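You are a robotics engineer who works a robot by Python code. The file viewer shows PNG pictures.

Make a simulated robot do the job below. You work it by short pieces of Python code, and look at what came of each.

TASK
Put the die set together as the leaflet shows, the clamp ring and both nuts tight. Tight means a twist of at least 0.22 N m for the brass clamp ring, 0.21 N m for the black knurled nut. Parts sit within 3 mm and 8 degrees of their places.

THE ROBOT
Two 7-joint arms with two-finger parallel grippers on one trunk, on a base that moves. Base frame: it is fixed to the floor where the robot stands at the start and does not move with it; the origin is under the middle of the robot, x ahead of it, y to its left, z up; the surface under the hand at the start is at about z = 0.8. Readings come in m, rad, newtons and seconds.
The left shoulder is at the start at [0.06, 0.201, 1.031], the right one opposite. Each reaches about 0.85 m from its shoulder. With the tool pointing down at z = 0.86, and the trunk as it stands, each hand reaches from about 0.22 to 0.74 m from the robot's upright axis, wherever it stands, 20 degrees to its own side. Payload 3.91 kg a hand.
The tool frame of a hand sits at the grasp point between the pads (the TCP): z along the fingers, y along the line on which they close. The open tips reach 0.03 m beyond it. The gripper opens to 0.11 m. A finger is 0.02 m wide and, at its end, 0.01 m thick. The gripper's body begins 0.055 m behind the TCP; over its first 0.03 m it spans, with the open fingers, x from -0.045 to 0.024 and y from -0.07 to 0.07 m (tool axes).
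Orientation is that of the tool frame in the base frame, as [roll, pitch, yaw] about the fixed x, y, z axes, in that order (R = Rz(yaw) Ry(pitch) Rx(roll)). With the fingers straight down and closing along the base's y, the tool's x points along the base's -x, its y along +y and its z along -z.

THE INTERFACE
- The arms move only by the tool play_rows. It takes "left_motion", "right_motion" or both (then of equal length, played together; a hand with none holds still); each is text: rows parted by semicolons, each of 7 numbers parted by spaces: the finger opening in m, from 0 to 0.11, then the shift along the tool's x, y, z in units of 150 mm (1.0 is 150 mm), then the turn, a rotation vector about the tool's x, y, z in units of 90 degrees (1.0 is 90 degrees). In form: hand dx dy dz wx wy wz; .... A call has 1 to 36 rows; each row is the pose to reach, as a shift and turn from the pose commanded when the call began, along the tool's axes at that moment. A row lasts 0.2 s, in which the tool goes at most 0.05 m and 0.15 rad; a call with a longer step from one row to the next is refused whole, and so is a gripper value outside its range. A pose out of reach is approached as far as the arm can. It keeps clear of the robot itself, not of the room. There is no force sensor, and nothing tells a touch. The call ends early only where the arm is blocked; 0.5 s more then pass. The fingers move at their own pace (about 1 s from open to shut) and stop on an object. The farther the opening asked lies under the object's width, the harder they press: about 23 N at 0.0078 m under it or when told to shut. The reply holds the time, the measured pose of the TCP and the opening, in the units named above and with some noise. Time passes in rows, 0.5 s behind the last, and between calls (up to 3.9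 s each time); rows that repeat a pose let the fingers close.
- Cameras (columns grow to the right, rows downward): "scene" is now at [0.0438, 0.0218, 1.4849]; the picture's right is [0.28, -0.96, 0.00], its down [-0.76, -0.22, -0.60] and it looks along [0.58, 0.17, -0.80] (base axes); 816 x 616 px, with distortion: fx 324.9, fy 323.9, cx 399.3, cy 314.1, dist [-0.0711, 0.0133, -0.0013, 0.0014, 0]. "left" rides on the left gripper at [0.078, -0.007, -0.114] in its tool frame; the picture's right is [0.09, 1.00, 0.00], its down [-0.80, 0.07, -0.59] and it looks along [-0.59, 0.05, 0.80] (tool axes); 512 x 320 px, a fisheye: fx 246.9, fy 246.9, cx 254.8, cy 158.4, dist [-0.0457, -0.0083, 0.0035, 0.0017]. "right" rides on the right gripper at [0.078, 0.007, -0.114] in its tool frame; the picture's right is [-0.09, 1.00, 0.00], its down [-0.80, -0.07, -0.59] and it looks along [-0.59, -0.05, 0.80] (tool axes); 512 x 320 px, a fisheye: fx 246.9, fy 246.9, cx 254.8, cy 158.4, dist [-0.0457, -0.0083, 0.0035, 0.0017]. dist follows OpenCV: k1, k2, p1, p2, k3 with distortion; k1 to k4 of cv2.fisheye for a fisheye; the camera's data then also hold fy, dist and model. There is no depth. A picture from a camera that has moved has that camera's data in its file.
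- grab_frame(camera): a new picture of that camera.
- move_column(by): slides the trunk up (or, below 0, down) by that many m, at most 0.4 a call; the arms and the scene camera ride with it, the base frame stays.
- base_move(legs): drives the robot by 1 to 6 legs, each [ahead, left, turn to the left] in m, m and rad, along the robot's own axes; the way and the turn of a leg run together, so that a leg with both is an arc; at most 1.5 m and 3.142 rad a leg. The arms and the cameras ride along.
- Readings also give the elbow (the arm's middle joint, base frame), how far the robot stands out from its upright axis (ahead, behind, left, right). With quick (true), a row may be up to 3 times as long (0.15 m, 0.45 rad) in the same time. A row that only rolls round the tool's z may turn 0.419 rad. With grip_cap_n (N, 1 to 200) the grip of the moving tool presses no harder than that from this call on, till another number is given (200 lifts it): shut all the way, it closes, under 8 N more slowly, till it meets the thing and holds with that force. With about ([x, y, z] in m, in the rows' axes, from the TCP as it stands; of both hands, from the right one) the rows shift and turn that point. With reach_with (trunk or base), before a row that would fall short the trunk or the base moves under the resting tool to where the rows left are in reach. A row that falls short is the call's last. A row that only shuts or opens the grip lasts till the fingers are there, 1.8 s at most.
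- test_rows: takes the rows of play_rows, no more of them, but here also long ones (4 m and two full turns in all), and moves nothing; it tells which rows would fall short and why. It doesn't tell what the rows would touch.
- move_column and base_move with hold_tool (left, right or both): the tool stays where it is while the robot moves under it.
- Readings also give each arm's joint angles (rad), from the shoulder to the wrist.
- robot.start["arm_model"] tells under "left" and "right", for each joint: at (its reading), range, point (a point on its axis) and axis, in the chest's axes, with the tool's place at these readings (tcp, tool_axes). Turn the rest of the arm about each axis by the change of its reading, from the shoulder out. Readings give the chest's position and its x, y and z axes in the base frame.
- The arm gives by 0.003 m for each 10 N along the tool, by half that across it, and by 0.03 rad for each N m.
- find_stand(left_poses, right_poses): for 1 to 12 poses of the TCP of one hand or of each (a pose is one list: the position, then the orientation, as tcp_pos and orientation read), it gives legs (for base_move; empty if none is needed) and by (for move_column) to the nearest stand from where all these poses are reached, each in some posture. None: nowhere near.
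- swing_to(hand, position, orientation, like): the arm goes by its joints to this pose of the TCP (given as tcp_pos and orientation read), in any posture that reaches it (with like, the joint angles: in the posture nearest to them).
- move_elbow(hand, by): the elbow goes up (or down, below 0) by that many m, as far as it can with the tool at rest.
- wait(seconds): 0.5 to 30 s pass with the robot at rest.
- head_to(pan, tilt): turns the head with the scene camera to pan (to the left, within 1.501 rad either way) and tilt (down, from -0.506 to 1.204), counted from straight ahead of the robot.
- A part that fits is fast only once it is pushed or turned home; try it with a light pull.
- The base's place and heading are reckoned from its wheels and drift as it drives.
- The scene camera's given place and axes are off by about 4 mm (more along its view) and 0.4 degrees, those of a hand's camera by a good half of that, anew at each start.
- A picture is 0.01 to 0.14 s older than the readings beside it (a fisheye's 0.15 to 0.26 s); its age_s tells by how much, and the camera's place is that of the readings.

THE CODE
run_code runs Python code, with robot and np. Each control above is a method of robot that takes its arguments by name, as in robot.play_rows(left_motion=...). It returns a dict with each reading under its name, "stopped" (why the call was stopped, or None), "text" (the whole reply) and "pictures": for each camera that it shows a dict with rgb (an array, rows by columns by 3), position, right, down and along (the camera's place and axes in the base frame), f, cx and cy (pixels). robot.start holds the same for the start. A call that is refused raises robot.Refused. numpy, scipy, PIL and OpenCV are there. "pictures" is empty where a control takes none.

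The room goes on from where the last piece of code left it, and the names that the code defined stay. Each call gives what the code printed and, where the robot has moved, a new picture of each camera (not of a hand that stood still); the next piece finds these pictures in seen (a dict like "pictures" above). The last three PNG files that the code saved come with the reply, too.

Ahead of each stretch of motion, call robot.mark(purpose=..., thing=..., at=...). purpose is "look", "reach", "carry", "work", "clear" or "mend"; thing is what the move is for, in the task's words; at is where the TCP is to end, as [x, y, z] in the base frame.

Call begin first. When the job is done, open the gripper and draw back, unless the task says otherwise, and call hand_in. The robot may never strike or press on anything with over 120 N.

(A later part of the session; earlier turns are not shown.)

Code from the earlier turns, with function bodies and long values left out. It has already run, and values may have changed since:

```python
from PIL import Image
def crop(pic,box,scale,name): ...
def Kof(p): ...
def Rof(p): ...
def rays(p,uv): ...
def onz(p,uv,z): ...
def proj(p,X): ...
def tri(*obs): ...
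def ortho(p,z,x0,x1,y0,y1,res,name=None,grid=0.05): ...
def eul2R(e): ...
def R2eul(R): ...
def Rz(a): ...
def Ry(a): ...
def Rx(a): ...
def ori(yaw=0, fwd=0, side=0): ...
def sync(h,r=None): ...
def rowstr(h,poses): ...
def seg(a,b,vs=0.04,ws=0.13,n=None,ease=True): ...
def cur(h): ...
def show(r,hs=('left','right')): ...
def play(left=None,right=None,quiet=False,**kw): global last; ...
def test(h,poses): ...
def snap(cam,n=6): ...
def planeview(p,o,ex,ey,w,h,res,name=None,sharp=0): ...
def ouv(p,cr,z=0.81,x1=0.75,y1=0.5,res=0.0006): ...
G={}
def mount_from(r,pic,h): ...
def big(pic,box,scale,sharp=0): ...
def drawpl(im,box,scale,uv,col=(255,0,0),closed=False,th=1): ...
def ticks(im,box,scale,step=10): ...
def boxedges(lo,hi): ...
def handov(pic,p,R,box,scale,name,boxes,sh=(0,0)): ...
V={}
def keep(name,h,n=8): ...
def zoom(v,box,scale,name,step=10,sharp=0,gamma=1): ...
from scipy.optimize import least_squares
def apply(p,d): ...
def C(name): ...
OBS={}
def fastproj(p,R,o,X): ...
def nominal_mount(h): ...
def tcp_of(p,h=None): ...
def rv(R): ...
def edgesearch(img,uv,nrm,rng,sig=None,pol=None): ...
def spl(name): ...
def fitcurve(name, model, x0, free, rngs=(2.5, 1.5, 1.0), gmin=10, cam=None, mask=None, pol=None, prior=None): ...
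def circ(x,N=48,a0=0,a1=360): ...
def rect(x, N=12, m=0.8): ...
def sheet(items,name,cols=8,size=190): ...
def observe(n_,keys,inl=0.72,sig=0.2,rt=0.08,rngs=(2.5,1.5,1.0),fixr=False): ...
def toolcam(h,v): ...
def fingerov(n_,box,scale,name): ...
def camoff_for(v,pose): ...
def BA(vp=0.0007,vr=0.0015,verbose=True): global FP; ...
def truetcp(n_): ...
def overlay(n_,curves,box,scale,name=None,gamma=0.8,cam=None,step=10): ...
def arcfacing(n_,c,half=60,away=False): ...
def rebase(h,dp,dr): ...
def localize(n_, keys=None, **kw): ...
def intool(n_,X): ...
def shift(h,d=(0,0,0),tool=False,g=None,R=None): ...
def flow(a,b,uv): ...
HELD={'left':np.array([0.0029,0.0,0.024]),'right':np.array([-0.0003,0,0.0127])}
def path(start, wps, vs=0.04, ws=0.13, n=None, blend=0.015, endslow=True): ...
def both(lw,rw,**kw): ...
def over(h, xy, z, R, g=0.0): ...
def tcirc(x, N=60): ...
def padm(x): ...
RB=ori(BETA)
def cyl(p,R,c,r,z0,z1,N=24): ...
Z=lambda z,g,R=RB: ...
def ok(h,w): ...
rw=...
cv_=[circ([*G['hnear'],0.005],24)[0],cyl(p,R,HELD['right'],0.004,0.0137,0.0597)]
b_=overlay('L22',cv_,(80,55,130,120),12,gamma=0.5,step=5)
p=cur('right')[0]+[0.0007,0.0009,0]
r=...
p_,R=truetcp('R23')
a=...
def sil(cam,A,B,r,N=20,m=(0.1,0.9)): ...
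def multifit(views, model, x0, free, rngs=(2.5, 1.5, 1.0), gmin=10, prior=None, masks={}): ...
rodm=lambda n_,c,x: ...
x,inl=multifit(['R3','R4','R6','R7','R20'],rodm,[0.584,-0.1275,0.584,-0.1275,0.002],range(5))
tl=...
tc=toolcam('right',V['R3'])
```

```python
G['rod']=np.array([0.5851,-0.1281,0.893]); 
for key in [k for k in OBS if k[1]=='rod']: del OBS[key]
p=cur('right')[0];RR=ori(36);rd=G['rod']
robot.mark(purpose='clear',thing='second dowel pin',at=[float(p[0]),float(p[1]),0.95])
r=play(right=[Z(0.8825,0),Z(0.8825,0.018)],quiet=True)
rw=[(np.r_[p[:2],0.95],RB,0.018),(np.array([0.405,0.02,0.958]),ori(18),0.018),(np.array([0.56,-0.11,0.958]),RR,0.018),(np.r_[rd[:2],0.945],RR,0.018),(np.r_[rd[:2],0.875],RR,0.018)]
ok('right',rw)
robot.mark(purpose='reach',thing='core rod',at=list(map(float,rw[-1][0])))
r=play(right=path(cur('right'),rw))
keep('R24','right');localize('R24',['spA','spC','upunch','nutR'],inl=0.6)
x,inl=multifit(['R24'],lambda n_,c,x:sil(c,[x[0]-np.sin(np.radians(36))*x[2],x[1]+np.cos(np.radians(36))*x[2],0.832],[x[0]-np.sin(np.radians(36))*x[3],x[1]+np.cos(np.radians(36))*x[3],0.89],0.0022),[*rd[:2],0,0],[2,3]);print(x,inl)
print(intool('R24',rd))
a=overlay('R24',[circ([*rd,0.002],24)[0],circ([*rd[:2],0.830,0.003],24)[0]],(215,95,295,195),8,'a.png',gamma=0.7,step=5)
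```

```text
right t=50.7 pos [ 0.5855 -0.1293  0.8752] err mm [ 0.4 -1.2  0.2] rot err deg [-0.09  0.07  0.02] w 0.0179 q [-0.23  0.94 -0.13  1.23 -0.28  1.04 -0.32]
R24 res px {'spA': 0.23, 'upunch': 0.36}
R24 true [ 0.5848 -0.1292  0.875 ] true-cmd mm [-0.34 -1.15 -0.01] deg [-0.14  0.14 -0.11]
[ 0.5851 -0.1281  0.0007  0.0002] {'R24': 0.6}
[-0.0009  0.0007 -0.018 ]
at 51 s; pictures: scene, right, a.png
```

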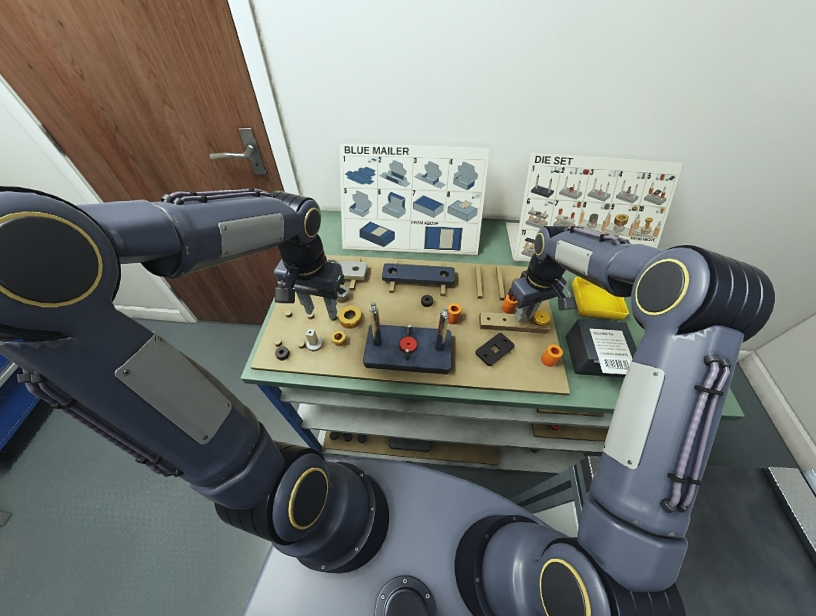

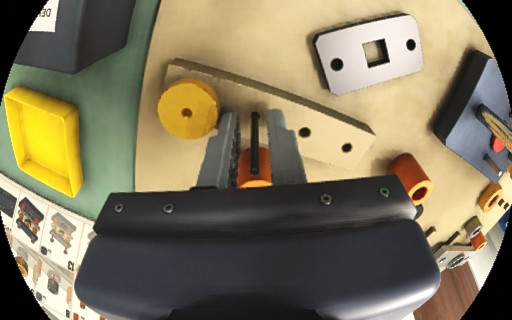

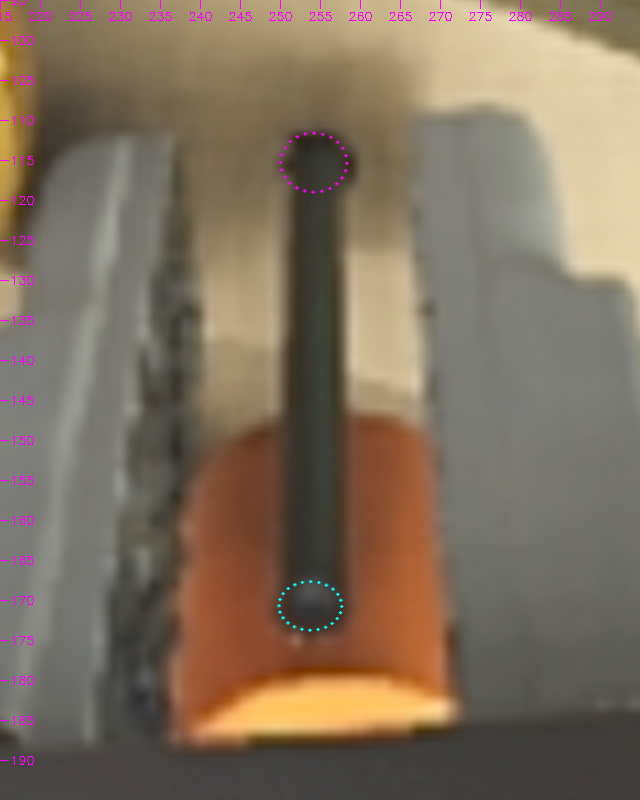

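```python
p=cur('right')[0]
r=play(right=[(p,RR,0)])
keep('R25','right');localize('R25',['spA','upunch'],inl=0.6);hd=intool('R25',rd);print(hd)
HELD['right']=np.array([hd[0],0,hd[2]]); tip=hd[2]+0.081
rw=[(np.r_[p[:2],0.925],RR,0),(np.array([0.55,-0.06,0.96]),RR,0),(np.array([0.505,0.08,0.965]),RR,0),over('right',G['pad'],0.96,RR),over('right',G['pad'],0.844+tip+0.009,RR)]
ok('right',rw)
robot.mark(purpose='carry',thing='core rod',at=list(map(float,rw[-1][0])))
r=play(right=path(cur('right'),rw))
keep('R26','right');keep('L26','left')
localize('R26',['pad','bushL','ring','die'],inl=0.5);localize('L26',['pad','bushL','nutL','ring'],inl=0.6)
def rodview(a_,b_):
    p,R=truetcp(a_)
    cv_=[circ([*G['pad'],0.0025],16)[0],cyl(p,R,HELD['right'],0.002,HELD['right'][2],tip,12)]
    a=overlay(a_,cv_,(233,85,273,135),16,gamma=0.6,step=5);b=overlay(b_,cv_,(90,80,130,130),16,gamma=0.6,step=5)
    Image.fromarray(np.hstack([a,b])).save('a.png'); print('tip-hole mm',np.round((p+R@[*HELD['right'][:2],tip]-G['pad'])*1e3,2))
rodview('R26','L26')
```

```text
right t=51.5 pos [ 0.5854 -0.129   0.8758] err mm [ 0.3 -0.9  0.8] rot err deg [-0.06  0.24  0.02] w 0.0042 q [-0.23  0.95 -0.13  1.23 -0.28  1.04 -0.32]
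R25 res px {'spA': 0.16, 'upunch': 0.12}
R25 true [ 0.5856 -0.1285  0.8744] true-cmd mm [ 0.54 -0.45 -0.57] deg [-0.08  0.21 -0.09]
[ 0.0002  0.0007 -0.0186]
right t=54.3 pos [0.433  0.1228 0.9156] err mm [-1.1  0.3  0.2] rot err deg [-0.16  0.17  0.02] w 0.0042 q [-0.77  0.97 -0.06  1.38 -0.24  1.04  0.25]
R26 res px {'pad': 0.09, 'bushL': 0.32}
R26 true [0.4346 0.1229 0.9162] true-cmd mm [0.52 0.34 0.78] deg [-0.12  0.13 -0.06]
L26 res px {'pad': 0.27, 'bushL': 0.28, 'nutL': 0.18, 'ring': 0.2}
L26 true [0.3849 0.2953 0.9907] true-cmd mm [-0.12  0.34  0.73] deg [-0.13 -0.25  0.1 ]
tip-hole mm [0.38 0.2  9.78]
at 54 s; pictures: scene, right, a.png
```

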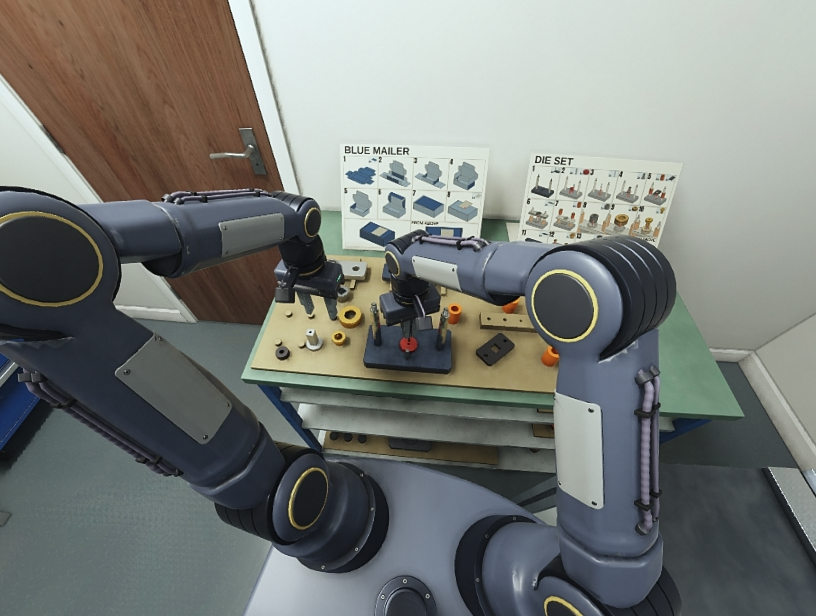

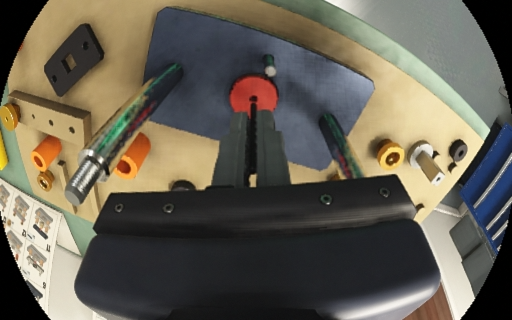

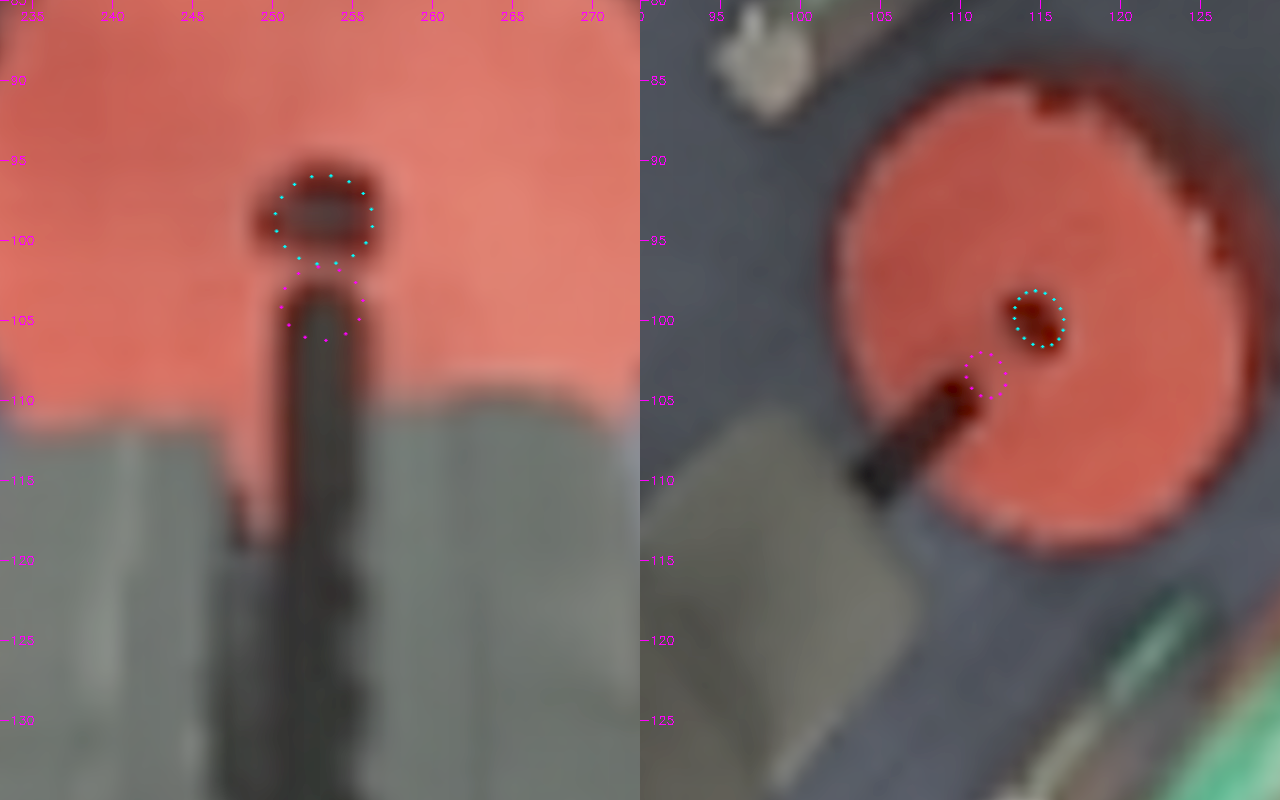

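```python
p=cur('right')[0]+[-0.0002,-0.0001,0]
Z=lambda z,g=0,R=None:(np.r_[p[:2],z],RR if R is None else R,g)
robot.mark(purpose='carry',thing='core rod',at=[float(p[0]),float(p[1]),0.892])
r=play(right=[Z(z) for z in (0.912,0.908,0.905,0.902,0.900)])
keep('R27','right');keep('L27','left')
localize('R27',['pad','bushL','ring','die'],inl=0.5);localize('L27',['pad','bushL','nutL','ring'],inl=0.6);rodview('R27','L27')
```

```text
right t=55.6 pos [0.4336 0.123  0.9   ] err mm [-0.3  0.6  0. ] rot err deg [-0.25  0.1  -0.04] w 0.0042 q [-0.76  0.99 -0.06  1.39 -0.24  1.01  0.25]
R27 res px {'bushL': 0.11}
R27 true [0.4345 0.1233 0.9004] true-cmd mm [0.57 0.83 0.43] deg [-0.18  0.09 -0.12]
L27 res px {'pad': 0.19, 'bushL': 0.25, 'nutL': 0.22, 'ring': 0.16}
L27 true [0.3846 0.2955 0.9906] true-cmd mm [-0.35  0.52  0.58] deg [-0.13 -0.22  0.11]
tip-hole mm [ 0.27  0.54 -6.  ]
at 56 s; pictures: scene, right, a.png
```

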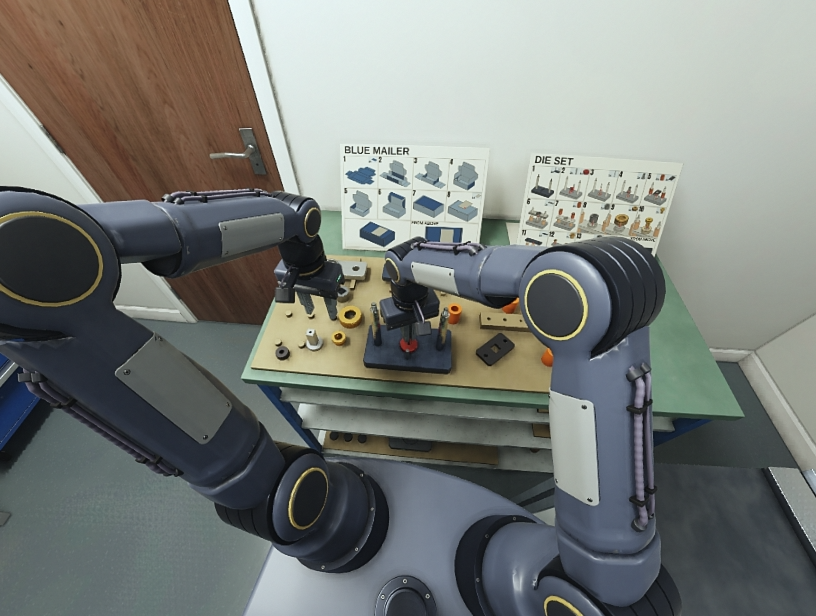

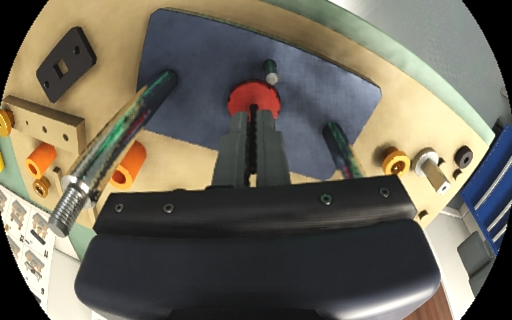

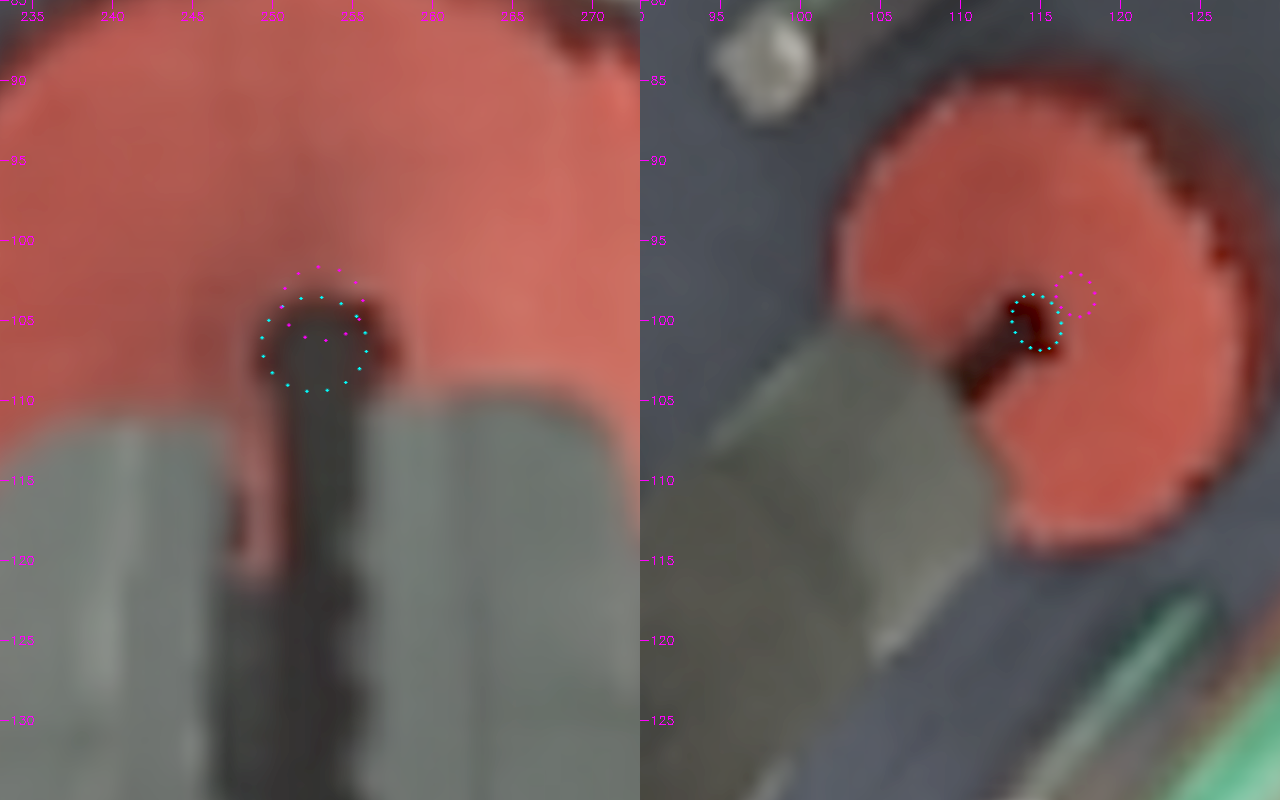

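```python
r=play(right=[Z(z) for z in (0.896,0.892,0.8885)])
keep('R28','right');localize('R28',['pad','bushL','ring','die'],inl=0.5)
zoom(V['R28'],(225,85,285,190),7,'a.png',gamma=0.6)
```

```text
right t=56.5 pos [0.4338 0.1223 0.8961] err mm [-0.1 -0.1  7.6] rot err deg [-0.01 -0.15 -0.04] w 0.0042 q [-0.76  1.   -0.07  1.4  -0.25  0.99  0.25]
R28 res px {'bushL': 0.16}
R28 true [0.4339 0.1221 0.8948] true-cmd mm [-0.04 -0.34  6.3 ] deg [-0.06 -0.14 -0.06]
at 56 s; pictures: scene, right, a.png
```

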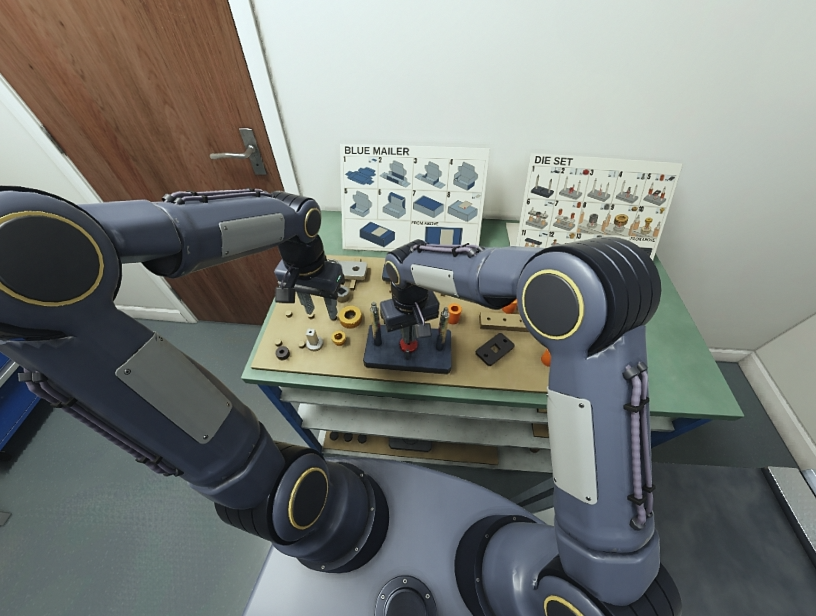

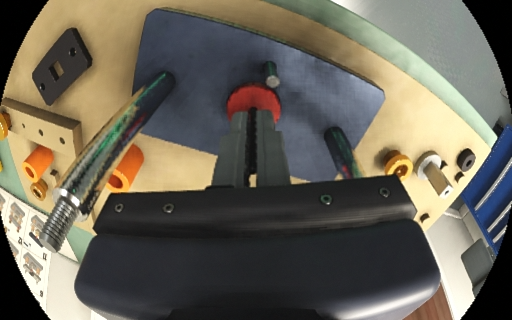

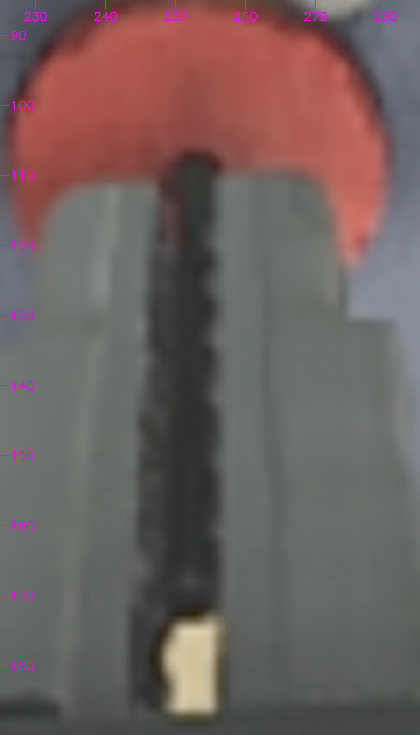

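```python
for n_ in ('R20','R24','R9','R26','R22'): pass
sq=lambda n_,c,x:rect([x[0],x[1],x[2],x[3],x[3],x[4]],10,0.7)
x,inl=multifit(['L1','L22','L2','R13','R26'],sq,[0.3869,0.3468,0.866,0.009,np.radians(2)],range(5));print('punch top',x,np.degrees(x[4]),inl);LP=x
x,inl=multifit(['L1','L22','L2'],lambda n_,c,x:circ(x),[*LP[:2],0.82,0.019],range(4));print('flange',x,inl);LF=x
x,inl=multifit(['L1','L22','L2'],lambda n_,c,x:circ(x),[*LP[:3],0.003],[0,1,3]);print('bore',x,inl)
cv_=[sq(0,0,LP)[0],circ(LF)[0],circ([*LF[:2],0.812,LF[3]])[0]]
Image.fromarray(np.hstack([overlay('L22',cv_,(270,45,325,100),10),overlay('R13',cv_,(440,42,495,97),10),overlay('L2',cv_,(275,0,330,55),10)])).save('a.png')
bv=['R9','R20','R24','R13','R26','R0']
x,inl=multifit(bv,lambda n_,c,x:rect(x,14,0.75),[0.494,-0.0777,0.820,0.046,0.026,np.radians(-36.3)],range(6),rngs=(4,2,1));print('plate',x,np.degrees(x[5]),inl);BP=x
x,inl=multifit(['R9','R20','R24'],sq,[*BP[:3],0.0095,BP[5]],[0,1,3,4]);print('sq hole',x,np.degrees(x[4]),inl);BS=x
u=np.array([np.cos(BP[5]),np.sin(BP[5])]);hs=[]
for s in (1,-1):
    x,inl=multifit(['R9','R24'],lambda n_,c,x:circ(x),[*(BP[:2]+s*0.034*u),BP[2],0.005],[0,1,3]);print('hole',x,inl);hs.append(x)
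cv_=[rect(BP,20,1)[0],sq(0,0,BS)[0]]+[circ(h,24)[0] for h in hs]
Image.fromarray(np.hstack([overlay('R9',cv_,(195,0,310,105),6.5),overlay('R24',cv_,(305,0,430,105),6.5)])).save('b.png')
```

```text
punch top [0.3869 0.3468 0.8655 0.0089 0.1218] 6.9804726507950825 {'L1': 0.57, 'L22': 0.85, 'L2': 0.62, 'R13': 0.53, 'R26': 0.85}
flange [0.3871 0.3469 0.8197 0.0198] {'L1': 0.73, 'L22': 0.65, 'L2': 0.58}
bore [0.387  0.3467 0.8655 0.0031] {'L1': 0.35, 'L22': 0.81, 'L2': 1.0}
plate [ 0.4939 -0.0775  0.8198  0.0454  0.0253 -0.6361] -36.448028774736684 {'R9': 0.93, 'R20': 0.52, 'R24': 0.41, 'R13': 0.64, 'R26': 0.25, 'R0': 0.68}
sq hole [ 0.4936 -0.0766  0.8198  0.01   -0.6353] -36.39835003805912 {'R9': 0.53, 'R20': 0.25, 'R24': 0.7}
hole [ 0.5211 -0.0967  0.8198  0.005 ] {'R9': 0.56, 'R24': 1.0}
hole [ 0.4668 -0.057   0.8198  0.0054] {'R9': 0.85, 'R24': 0.38}
at 56 s; pictures: a.png, b.png
```

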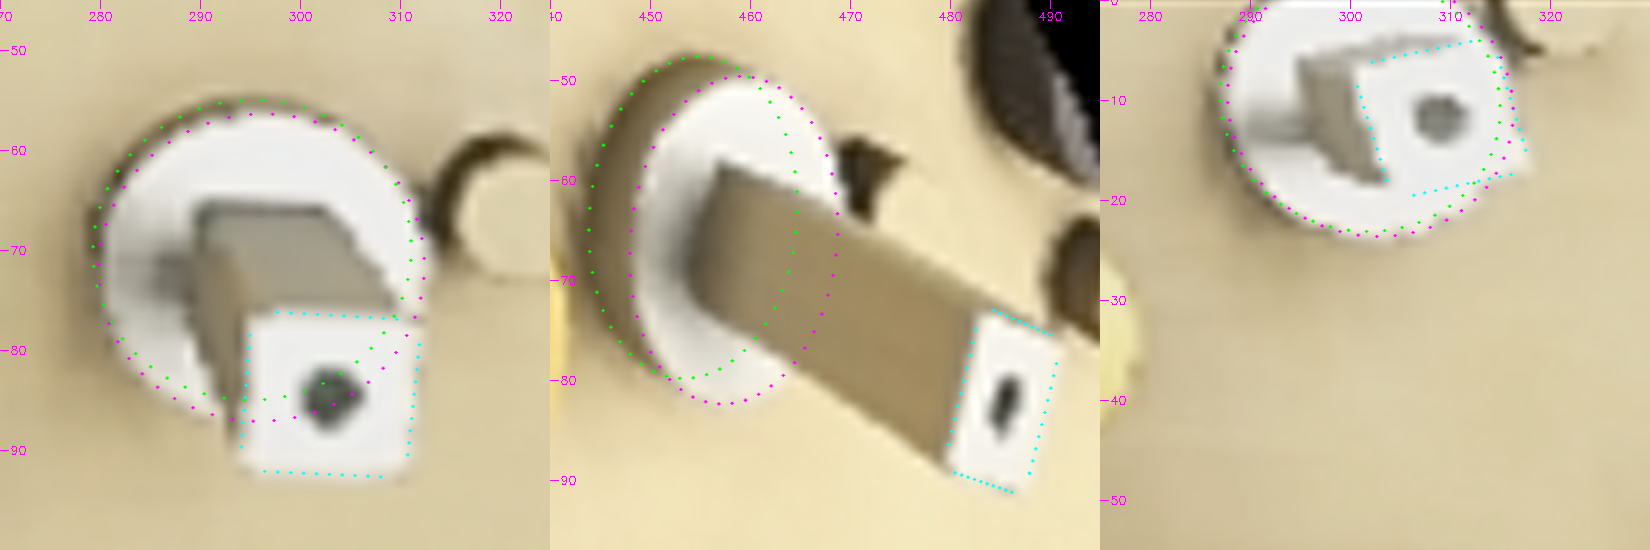

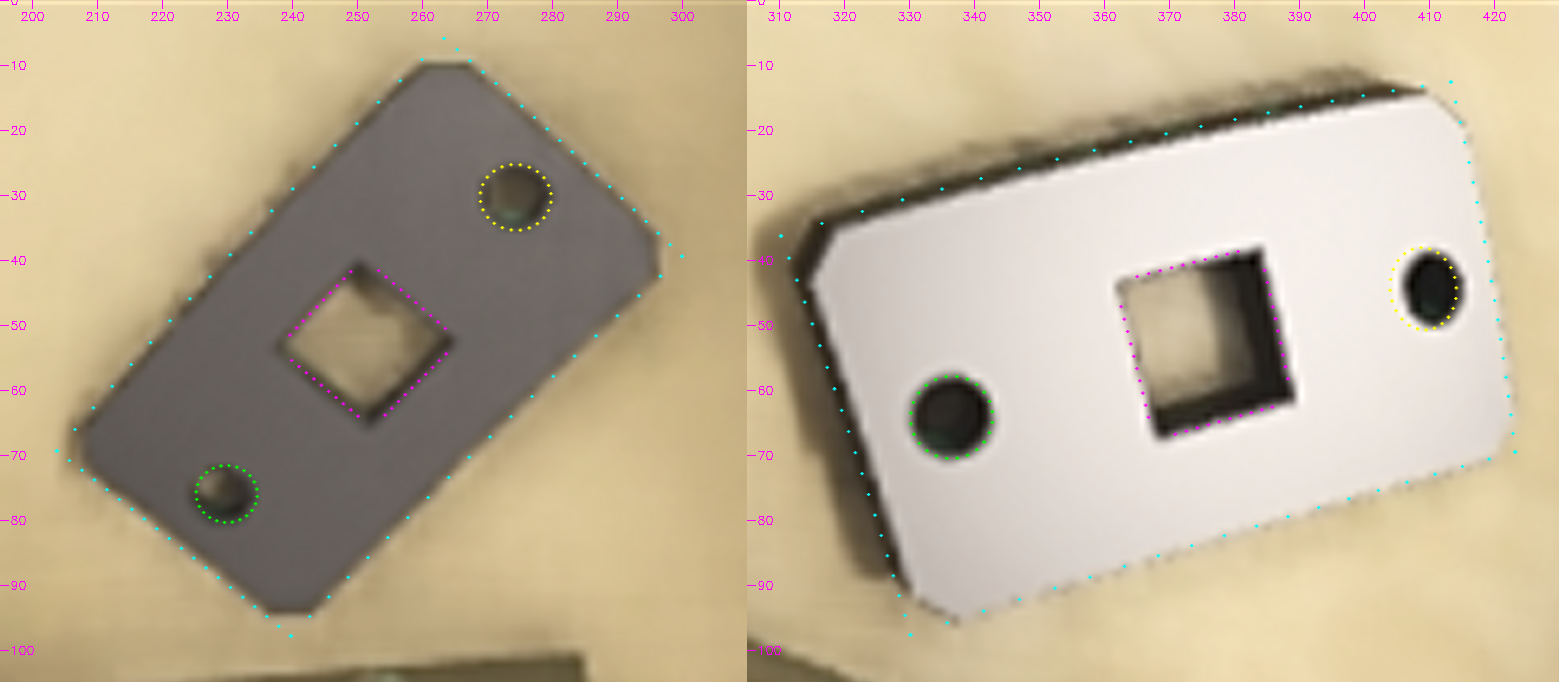

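```python
G['lpunch']=LP[:3].copy(); 
p=cur('right')[0]
robot.mark(purpose='clear',thing='core rod',at=[float(p[0]),float(p[1]),0.965])
r=play(right=[Z(0.895),Z(0.895,0.022)],quiet=True)
RP=ori(7)
rw=[(np.r_[p[:2],0.965],RR,0.022),(np.array([0.50,0.085,0.985]),ori(28),0.03),(np.array([0.50,0.02,0.985]),ori(20),0.05),(np.array([0.475,-0.065,0.98]),ori(11),0.068)]
lw=[(np.r_[LP[:2],0.955],RP,0.042),(np.r_[LP[:2],0.905],RP,0.042)]
ok('right',rw);ok('left',lw)
robot.mark(purpose='reach',thing='lower punch',at=[float(LP[0]),float(LP[1]),0.872])
r=play(**both(lw,rw))
keep('R29','right');keep('L29','left')
localize('R29',['hnear','pad','spA','spC','nutR','upunch'][1:],inl=0.5);localize('L29',['pad','bushL','nutL','ring'],inl=0.6)
x,inl=multifit(['L29'],sq,LP,[0,1,4]);print('punch',x,np.degrees(x[4]),inl)
```

```text
left t=60.5 pos [0.3869 0.3466 0.906 ] err mm [ 0.  -0.2  1. ] rot err deg [-0.24 -0.2  -0.15] w 0.0425 q [ 0.18  0.3  -0.17  1.95 -0.39  0.8   0.04]
right t=60.5 pos [ 0.4745 -0.0643  0.9799] err mm [-0.5  0.7 -0.1] rot err deg [-0.07  0.16 -0.25] w 0.0686 q [-0.56  0.62 -0.21  1.57 -0.22  1.11  0.3 ]
R29 res px {'pad': 0.14, 'spC': 0.08, 'nutR': 0.42}
R29 true [ 0.4749 -0.0651  0.9805] true-cmd mm [-0.1  -0.14  0.54] deg [-0.05  0.11 -0.34]
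L29 res px {'pad': 0.18, 'nutL': 0.18}
L29 true [0.3868 0.3466 0.9055] true-cmd mm [-0.05 -0.23  0.51] deg [-0.23 -0.13 -0.08]
punch [0.3876 0.3473 0.8655 0.0089 0.1711] 9.805800741399853 {'L29': 0.7}
at 61 s; pictures: scene, right, left
```

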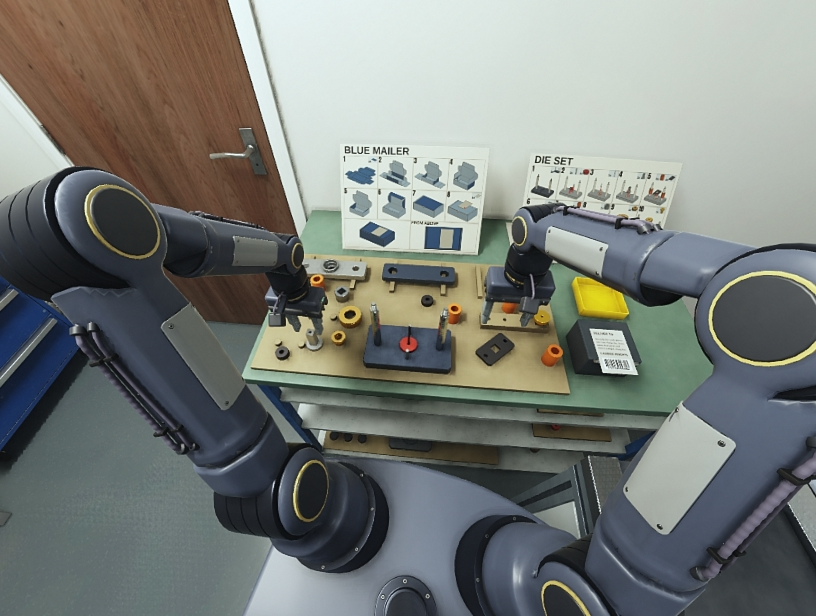

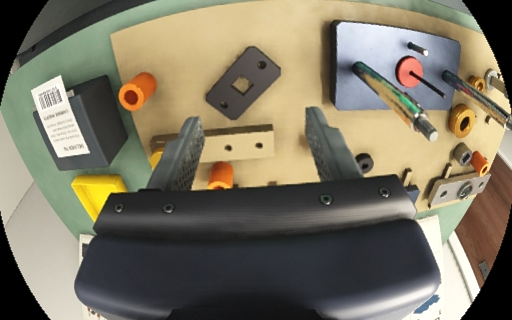

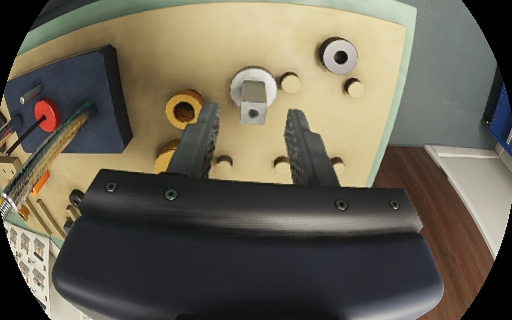

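```python
keep('S29','scene')
rodm=lambda n_,c,x:sil(c,[x[0],x[1],0.846],[x[2],x[3],0.914],0.0022,m=(0.08,0.92))
x,inl=multifit(['R29','L29'],rodm,[*G['pad'][:2],*G['pad'][:2]],range(4),rngs=(3,2,1));print('rod',x,inl);ROD=x
cv_=lambda n_:[rodm(0,C(n_),ROD)[0],circ([ROD[2],ROD[3],0.914,0.002],12)[0]]
Image.fromarray(np.hstack([overlay('R29',cv_('R29'),(390,45,460,115),8,gamma=0.6),overlay('L29',cv_('L29'),(0,90,70,160),8,gamma=0.6),overlay('S29',cv_('S29'),(395,320,423,355),16,gamma=0.6)])).save('a.png')
x,inl=multifit(['L29'],sq,LP,[0,1,3,4]);print('punch',x,np.degrees(x[4]),inl)
overlay('L29',[sq(0,0,x)[0],rect([x[0],x[1],0.82,x[3],x[3],x[4]],10,1)[0]],(220,60,290,135),11,'b.png',gamma=1.2);
```

```text
rod [0.4344 0.1214 0.4344 0.1214] {'R29': 1.0, 'L29': 0.97}
punch [0.3875 0.3472 0.8655 0.0087 0.1628] 9.329897848290063 {'L29': 0.72}
at 61 s; pictures: a.png, b.png
```

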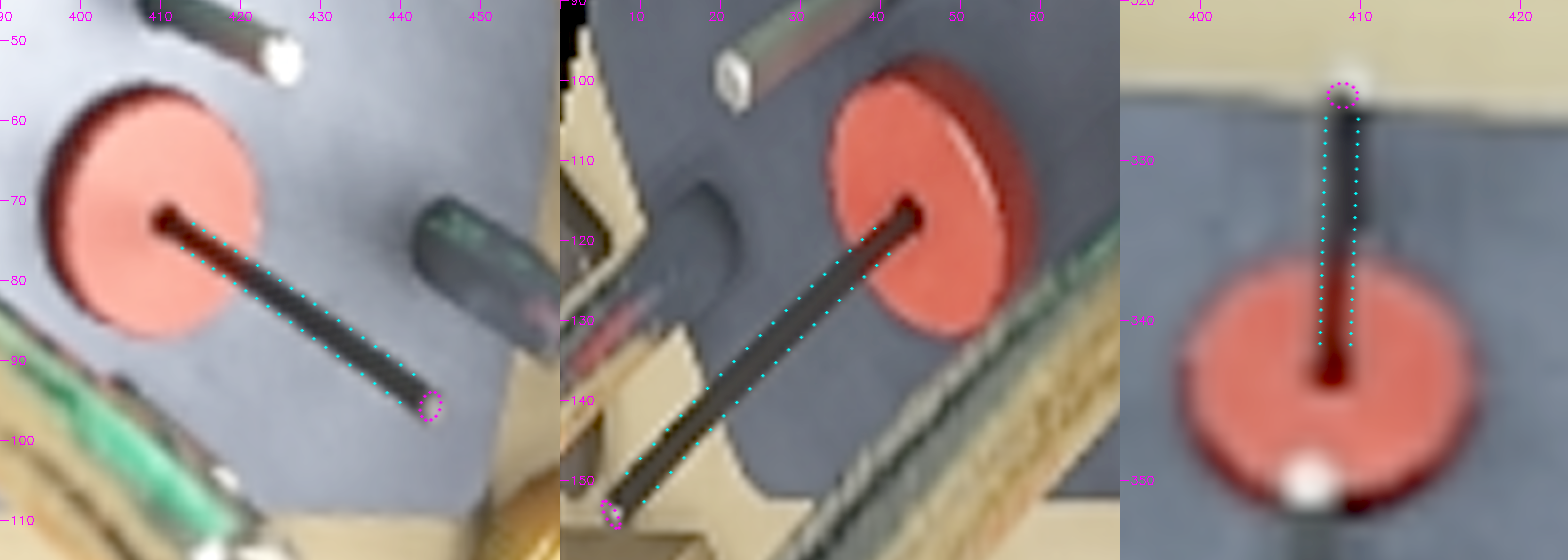

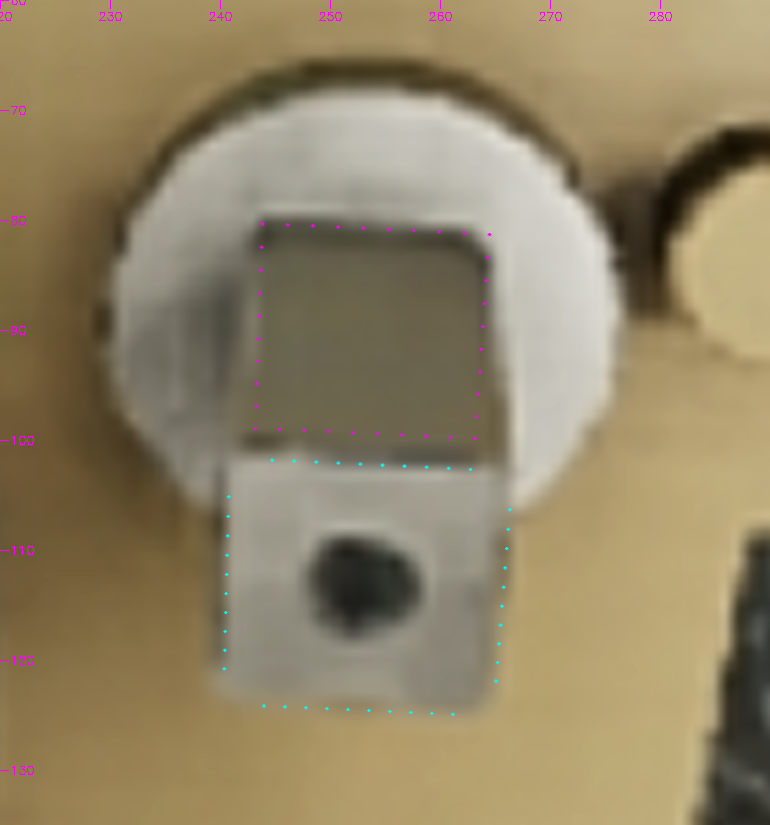

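```python
RP=ori(8); G['lpunch']=np.array([0.3872,0.347,0.8655])
r=play(left=path(cur('left'),[(np.r_[G['lpunch'][:2],0.872],RP,0.036)]))
keep('L30','left');localize('L30',['pad','bushL','nutL','ring'],inl=0.6)
x,inl=multifit(['L30'],sq,[*G['lpunch'],0.0088,np.radians(8)],[0,1,4]);print('punch',x,np.degrees(x[4]),inl,intool('L30',x[:3]))
if inl['L30']>0.5 and np.abs(intool('L30',x[:3])[:2]).max()<0.002:
    r=play(left=[shift('left',g=0.0)])
    keep('L31','left');localize('L31',['pad','bushL','nutL','ring'],inl=0.6)
    x,inl=multifit(['L31'],lambda n_,c,x:circ(x),[*x[:3],0.0032],[0,1,3]);print('bore',x,inl,intool('L31',x[:3]))
    x2,inl=multifit(['L31'],lambda n_,c,x:circ(x,40,188-70,188+70),[*x[:2],0.8198,0.0198],[0,1]);print('flange',x2,inl,intool('L31',x2[:3]))
    overlay('L31',[circ(x)[0],circ(x2)[0]],(215,75,295,165),8,'a.png',gamma=0.8)
```

```text
left t=61.6 pos [0.3888 0.348  0.873 ] err mm [1.6 1.  1. ] rot err deg [-0.07  0.28 -0.  ] w 0.0364 q [ 0.2   0.39 -0.18  1.97 -0.4   0.71  0.07]
L30 res px {'pad': 0.25, 'bushL': 0.06, 'nutL': 0.33}
L30 true [0.3877 0.3467 0.8717] true-cmd mm [ 0.46 -0.25 -0.27] deg [-0.1   0.29  0.13]
punch [0.3872 0.3468 0.8655 0.0088 0.1972] 11.300236991898645 {'L30': 0.75} [0.0004 0.0001 0.0062]
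left t=62.5 pos [0.389  0.3476 0.8733] err mm [1.8 0.6 1.3] rot err deg [-0.19  0.32 -0.  ] w 0.0179 q [ 0.2   0.39 -0.18  1.96 -0.4   0.71  0.07]
L31 res px {'pad': 0.49, 'bushL': 0.11, 'nutL': 0.24}
L31 true [0.3879 0.3465 0.8721] true-cmd mm [ 0.69 -0.54  0.14] deg [-0.18  0.34  0.13]
bore [0.3872 0.3464 0.8655 0.0037] {'L31': 0.77} [0.0007 0.     0.0066]
flange [0.3872 0.3463 0.8198 0.0198] {'L31': 0.88} [0.0004 0.     0.0523]
at 63 s; pictures: scene, left, a.png
```

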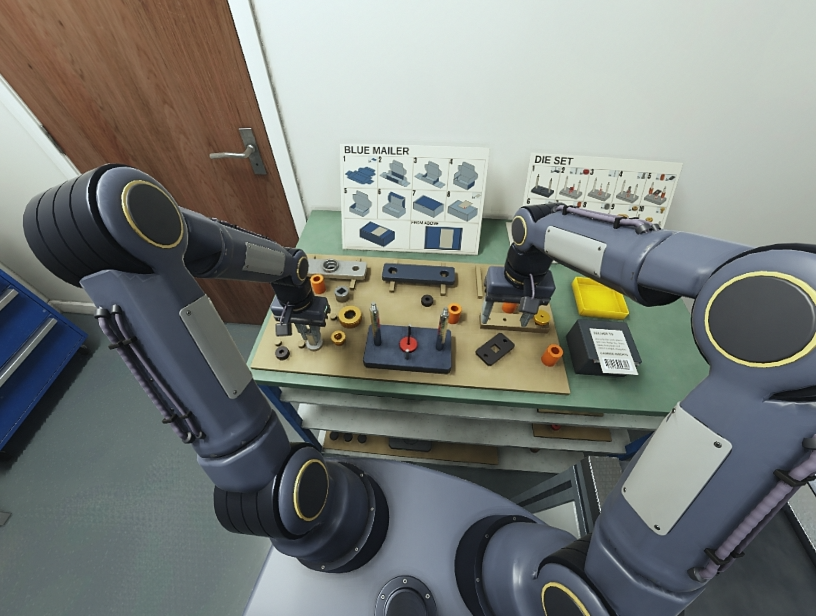

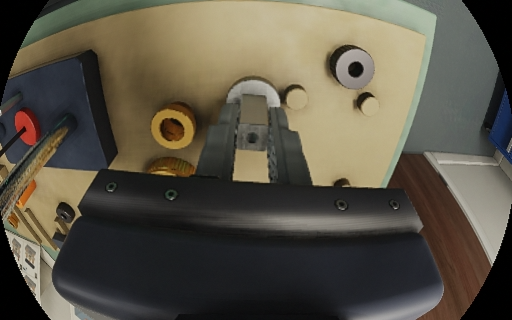

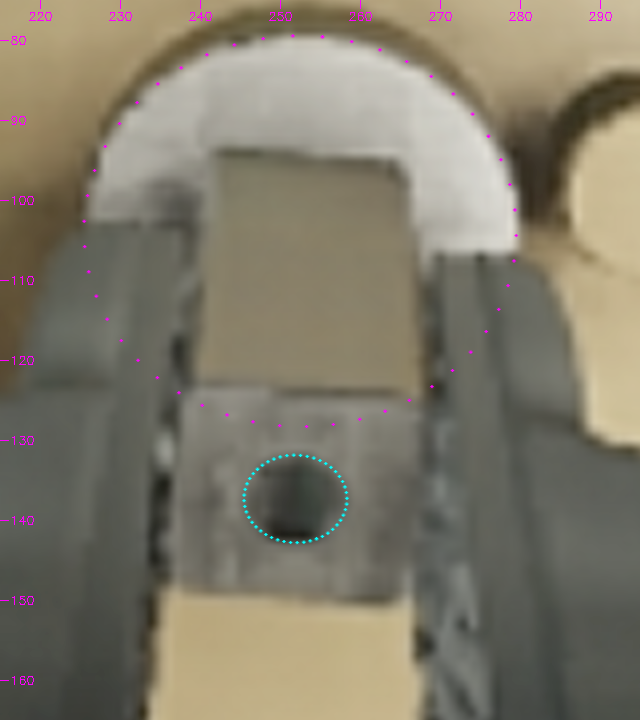

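```python
HELD['left']=np.array([0.0004,0,0.060]); G['rodtop']=np.array([ROD[2],ROD[3],0.914])
p=cur('left')[0]
lw=[(np.r_[p[:2],0.93],RP,0),(np.array([0.36,0.24,0.99]),RB,0),(np.array([0.368,0.14,0.995]),RB,0),over('left',G['rodtop'],0.997,RB),over('left',G['rodtop'],0.984,RB)]
ok('left',lw)
robot.mark(purpose='carry',thing='lower punch',at=list(map(float,lw[-1][0])))
r=play(left=path(cur('left'),lw))
keep('L32','left');keep('R32','right')
localize('L32',['pad','bushL','nutL','ring','spA','nutR','die'],inl=0.55);localize('R32',['pad','spC','nutR','ring'],inl=0.5)
def punchview(a_,b_):
    p,R=truetcp(a_)
    cv_=[circ([*G['rodtop'],0.002],12)[0],cyl(p,R,HELD['left'],0.0198,0.052,0.060,40),circ([*G['pad'],0.02])[0]]
    a=overlay(a_,cv_,(215,50,295,150),7,gamma=0.6);b=overlay(b_,cv_,(390,45,490,145),7,gamma=0.6)
    Image.fromarray(np.hstack([a,b])).save('a.png'); print('bore-rod mm',np.round((p+R@HELD['left']-G['rodtop'])*1e3,2))
punchview('L32','R32')
```

```text
left t=65.1 pos [0.4346 0.1208 0.9862] err mm [-0.2 -0.7  2.2] rot err deg [-0.1   0.04 -0.12] w 0.018 q [-0.29  0.44  0.07  1.76 -0.4   1.1   0.75]
L32 res px {'pad': 0.47, 'bushL': 0.3, 'nutL': 0.49, 'ring': 0.28, 'spA': 0.5}
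L32 true [0.4348 0.1212 0.988 ] true-cmd mm [ 0.02 -0.29  3.97] deg [ 0.    0.09 -0.12]
R32 res px {'pad': 0.21, 'spC': 0.12, 'nutR': 0.51}
R32 true [ 0.4742 -0.0658  0.9811] true-cmd mm [-0.78 -0.79  1.11] deg [-0.03 -0.02 -0.3 ]
bore-rod mm [-0.08 -0.29 13.97]
at 65 s; pictures: scene, left, a.png
```

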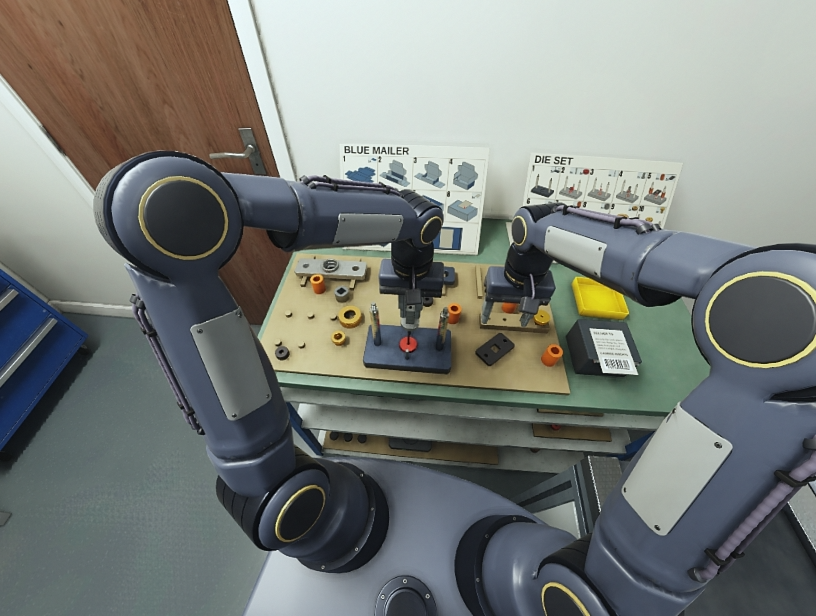

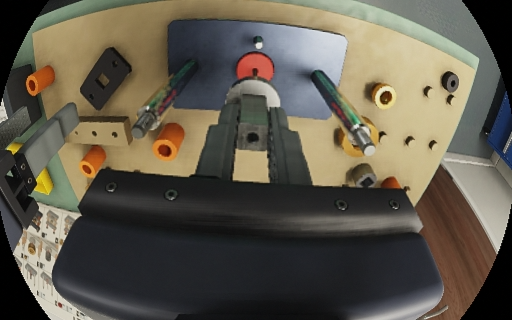

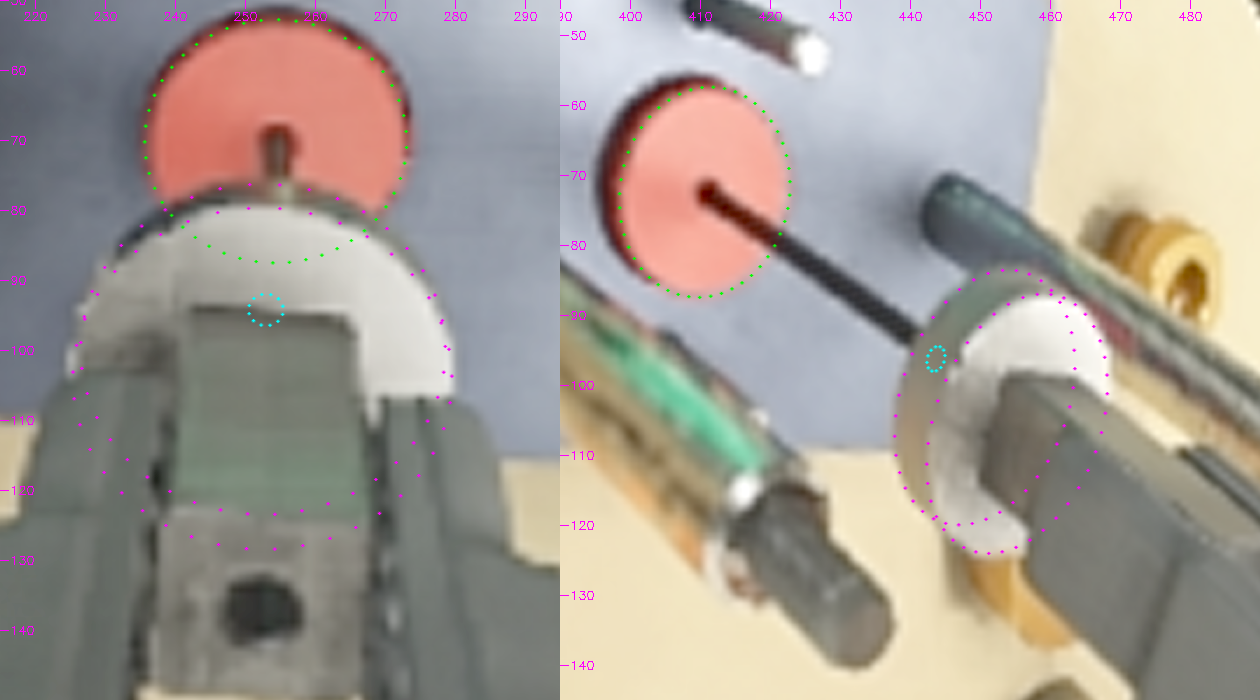

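```python
p=cur('left')[0]+[0,0.0002,0]
Z=lambda z,g=0,R=None:(np.r_[p[:2],z],RB if R is None else R,g)
robot.mark(purpose='carry',thing='lower punch',at=[float(p[0]),float(p[1]),0.904])
r=play(left=[Z(z) for z in (0.980,0.976,0.973,0.970,0.967,0.964)])
keep('L33','left');keep('R33','right')
localize('L33',['pad','bushL','nutL','ring','spA','nutR','die'],inl=0.5);localize('R33',['pad','spC','nutR','ring'],inl=0.5);punchview('L33','R33')
```

```text
left t=66.7 pos [0.4343 0.1221 0.9652] err mm [-0.5  0.4  1.2] rot err deg [-0.1   0.04 -0.06] w 0.018 q [-0.28  0.46  0.06  1.79 -0.42  1.04  0.76]
L33 res px {'bushL': 0.27, 'nutL': 0.06, 'ring': 0.08, 'spA': 0.11}
L33 true [0.4347 0.1217 0.9649] true-cmd mm [-0.1   0.03  0.91] deg [-0.08  0.02 -0.13]
R33 res px {'pad': 0.11, 'spC': 0.11, 'nutR': 0.43}
R33 true [ 0.474  -0.0658  0.9811] true-cmd mm [-1.   -0.79  1.14] deg [-0.03 -0.   -0.28]
bore-rod mm [-0.12  0.15 -9.09]
at 67 s; pictures: scene, left, a.png
```

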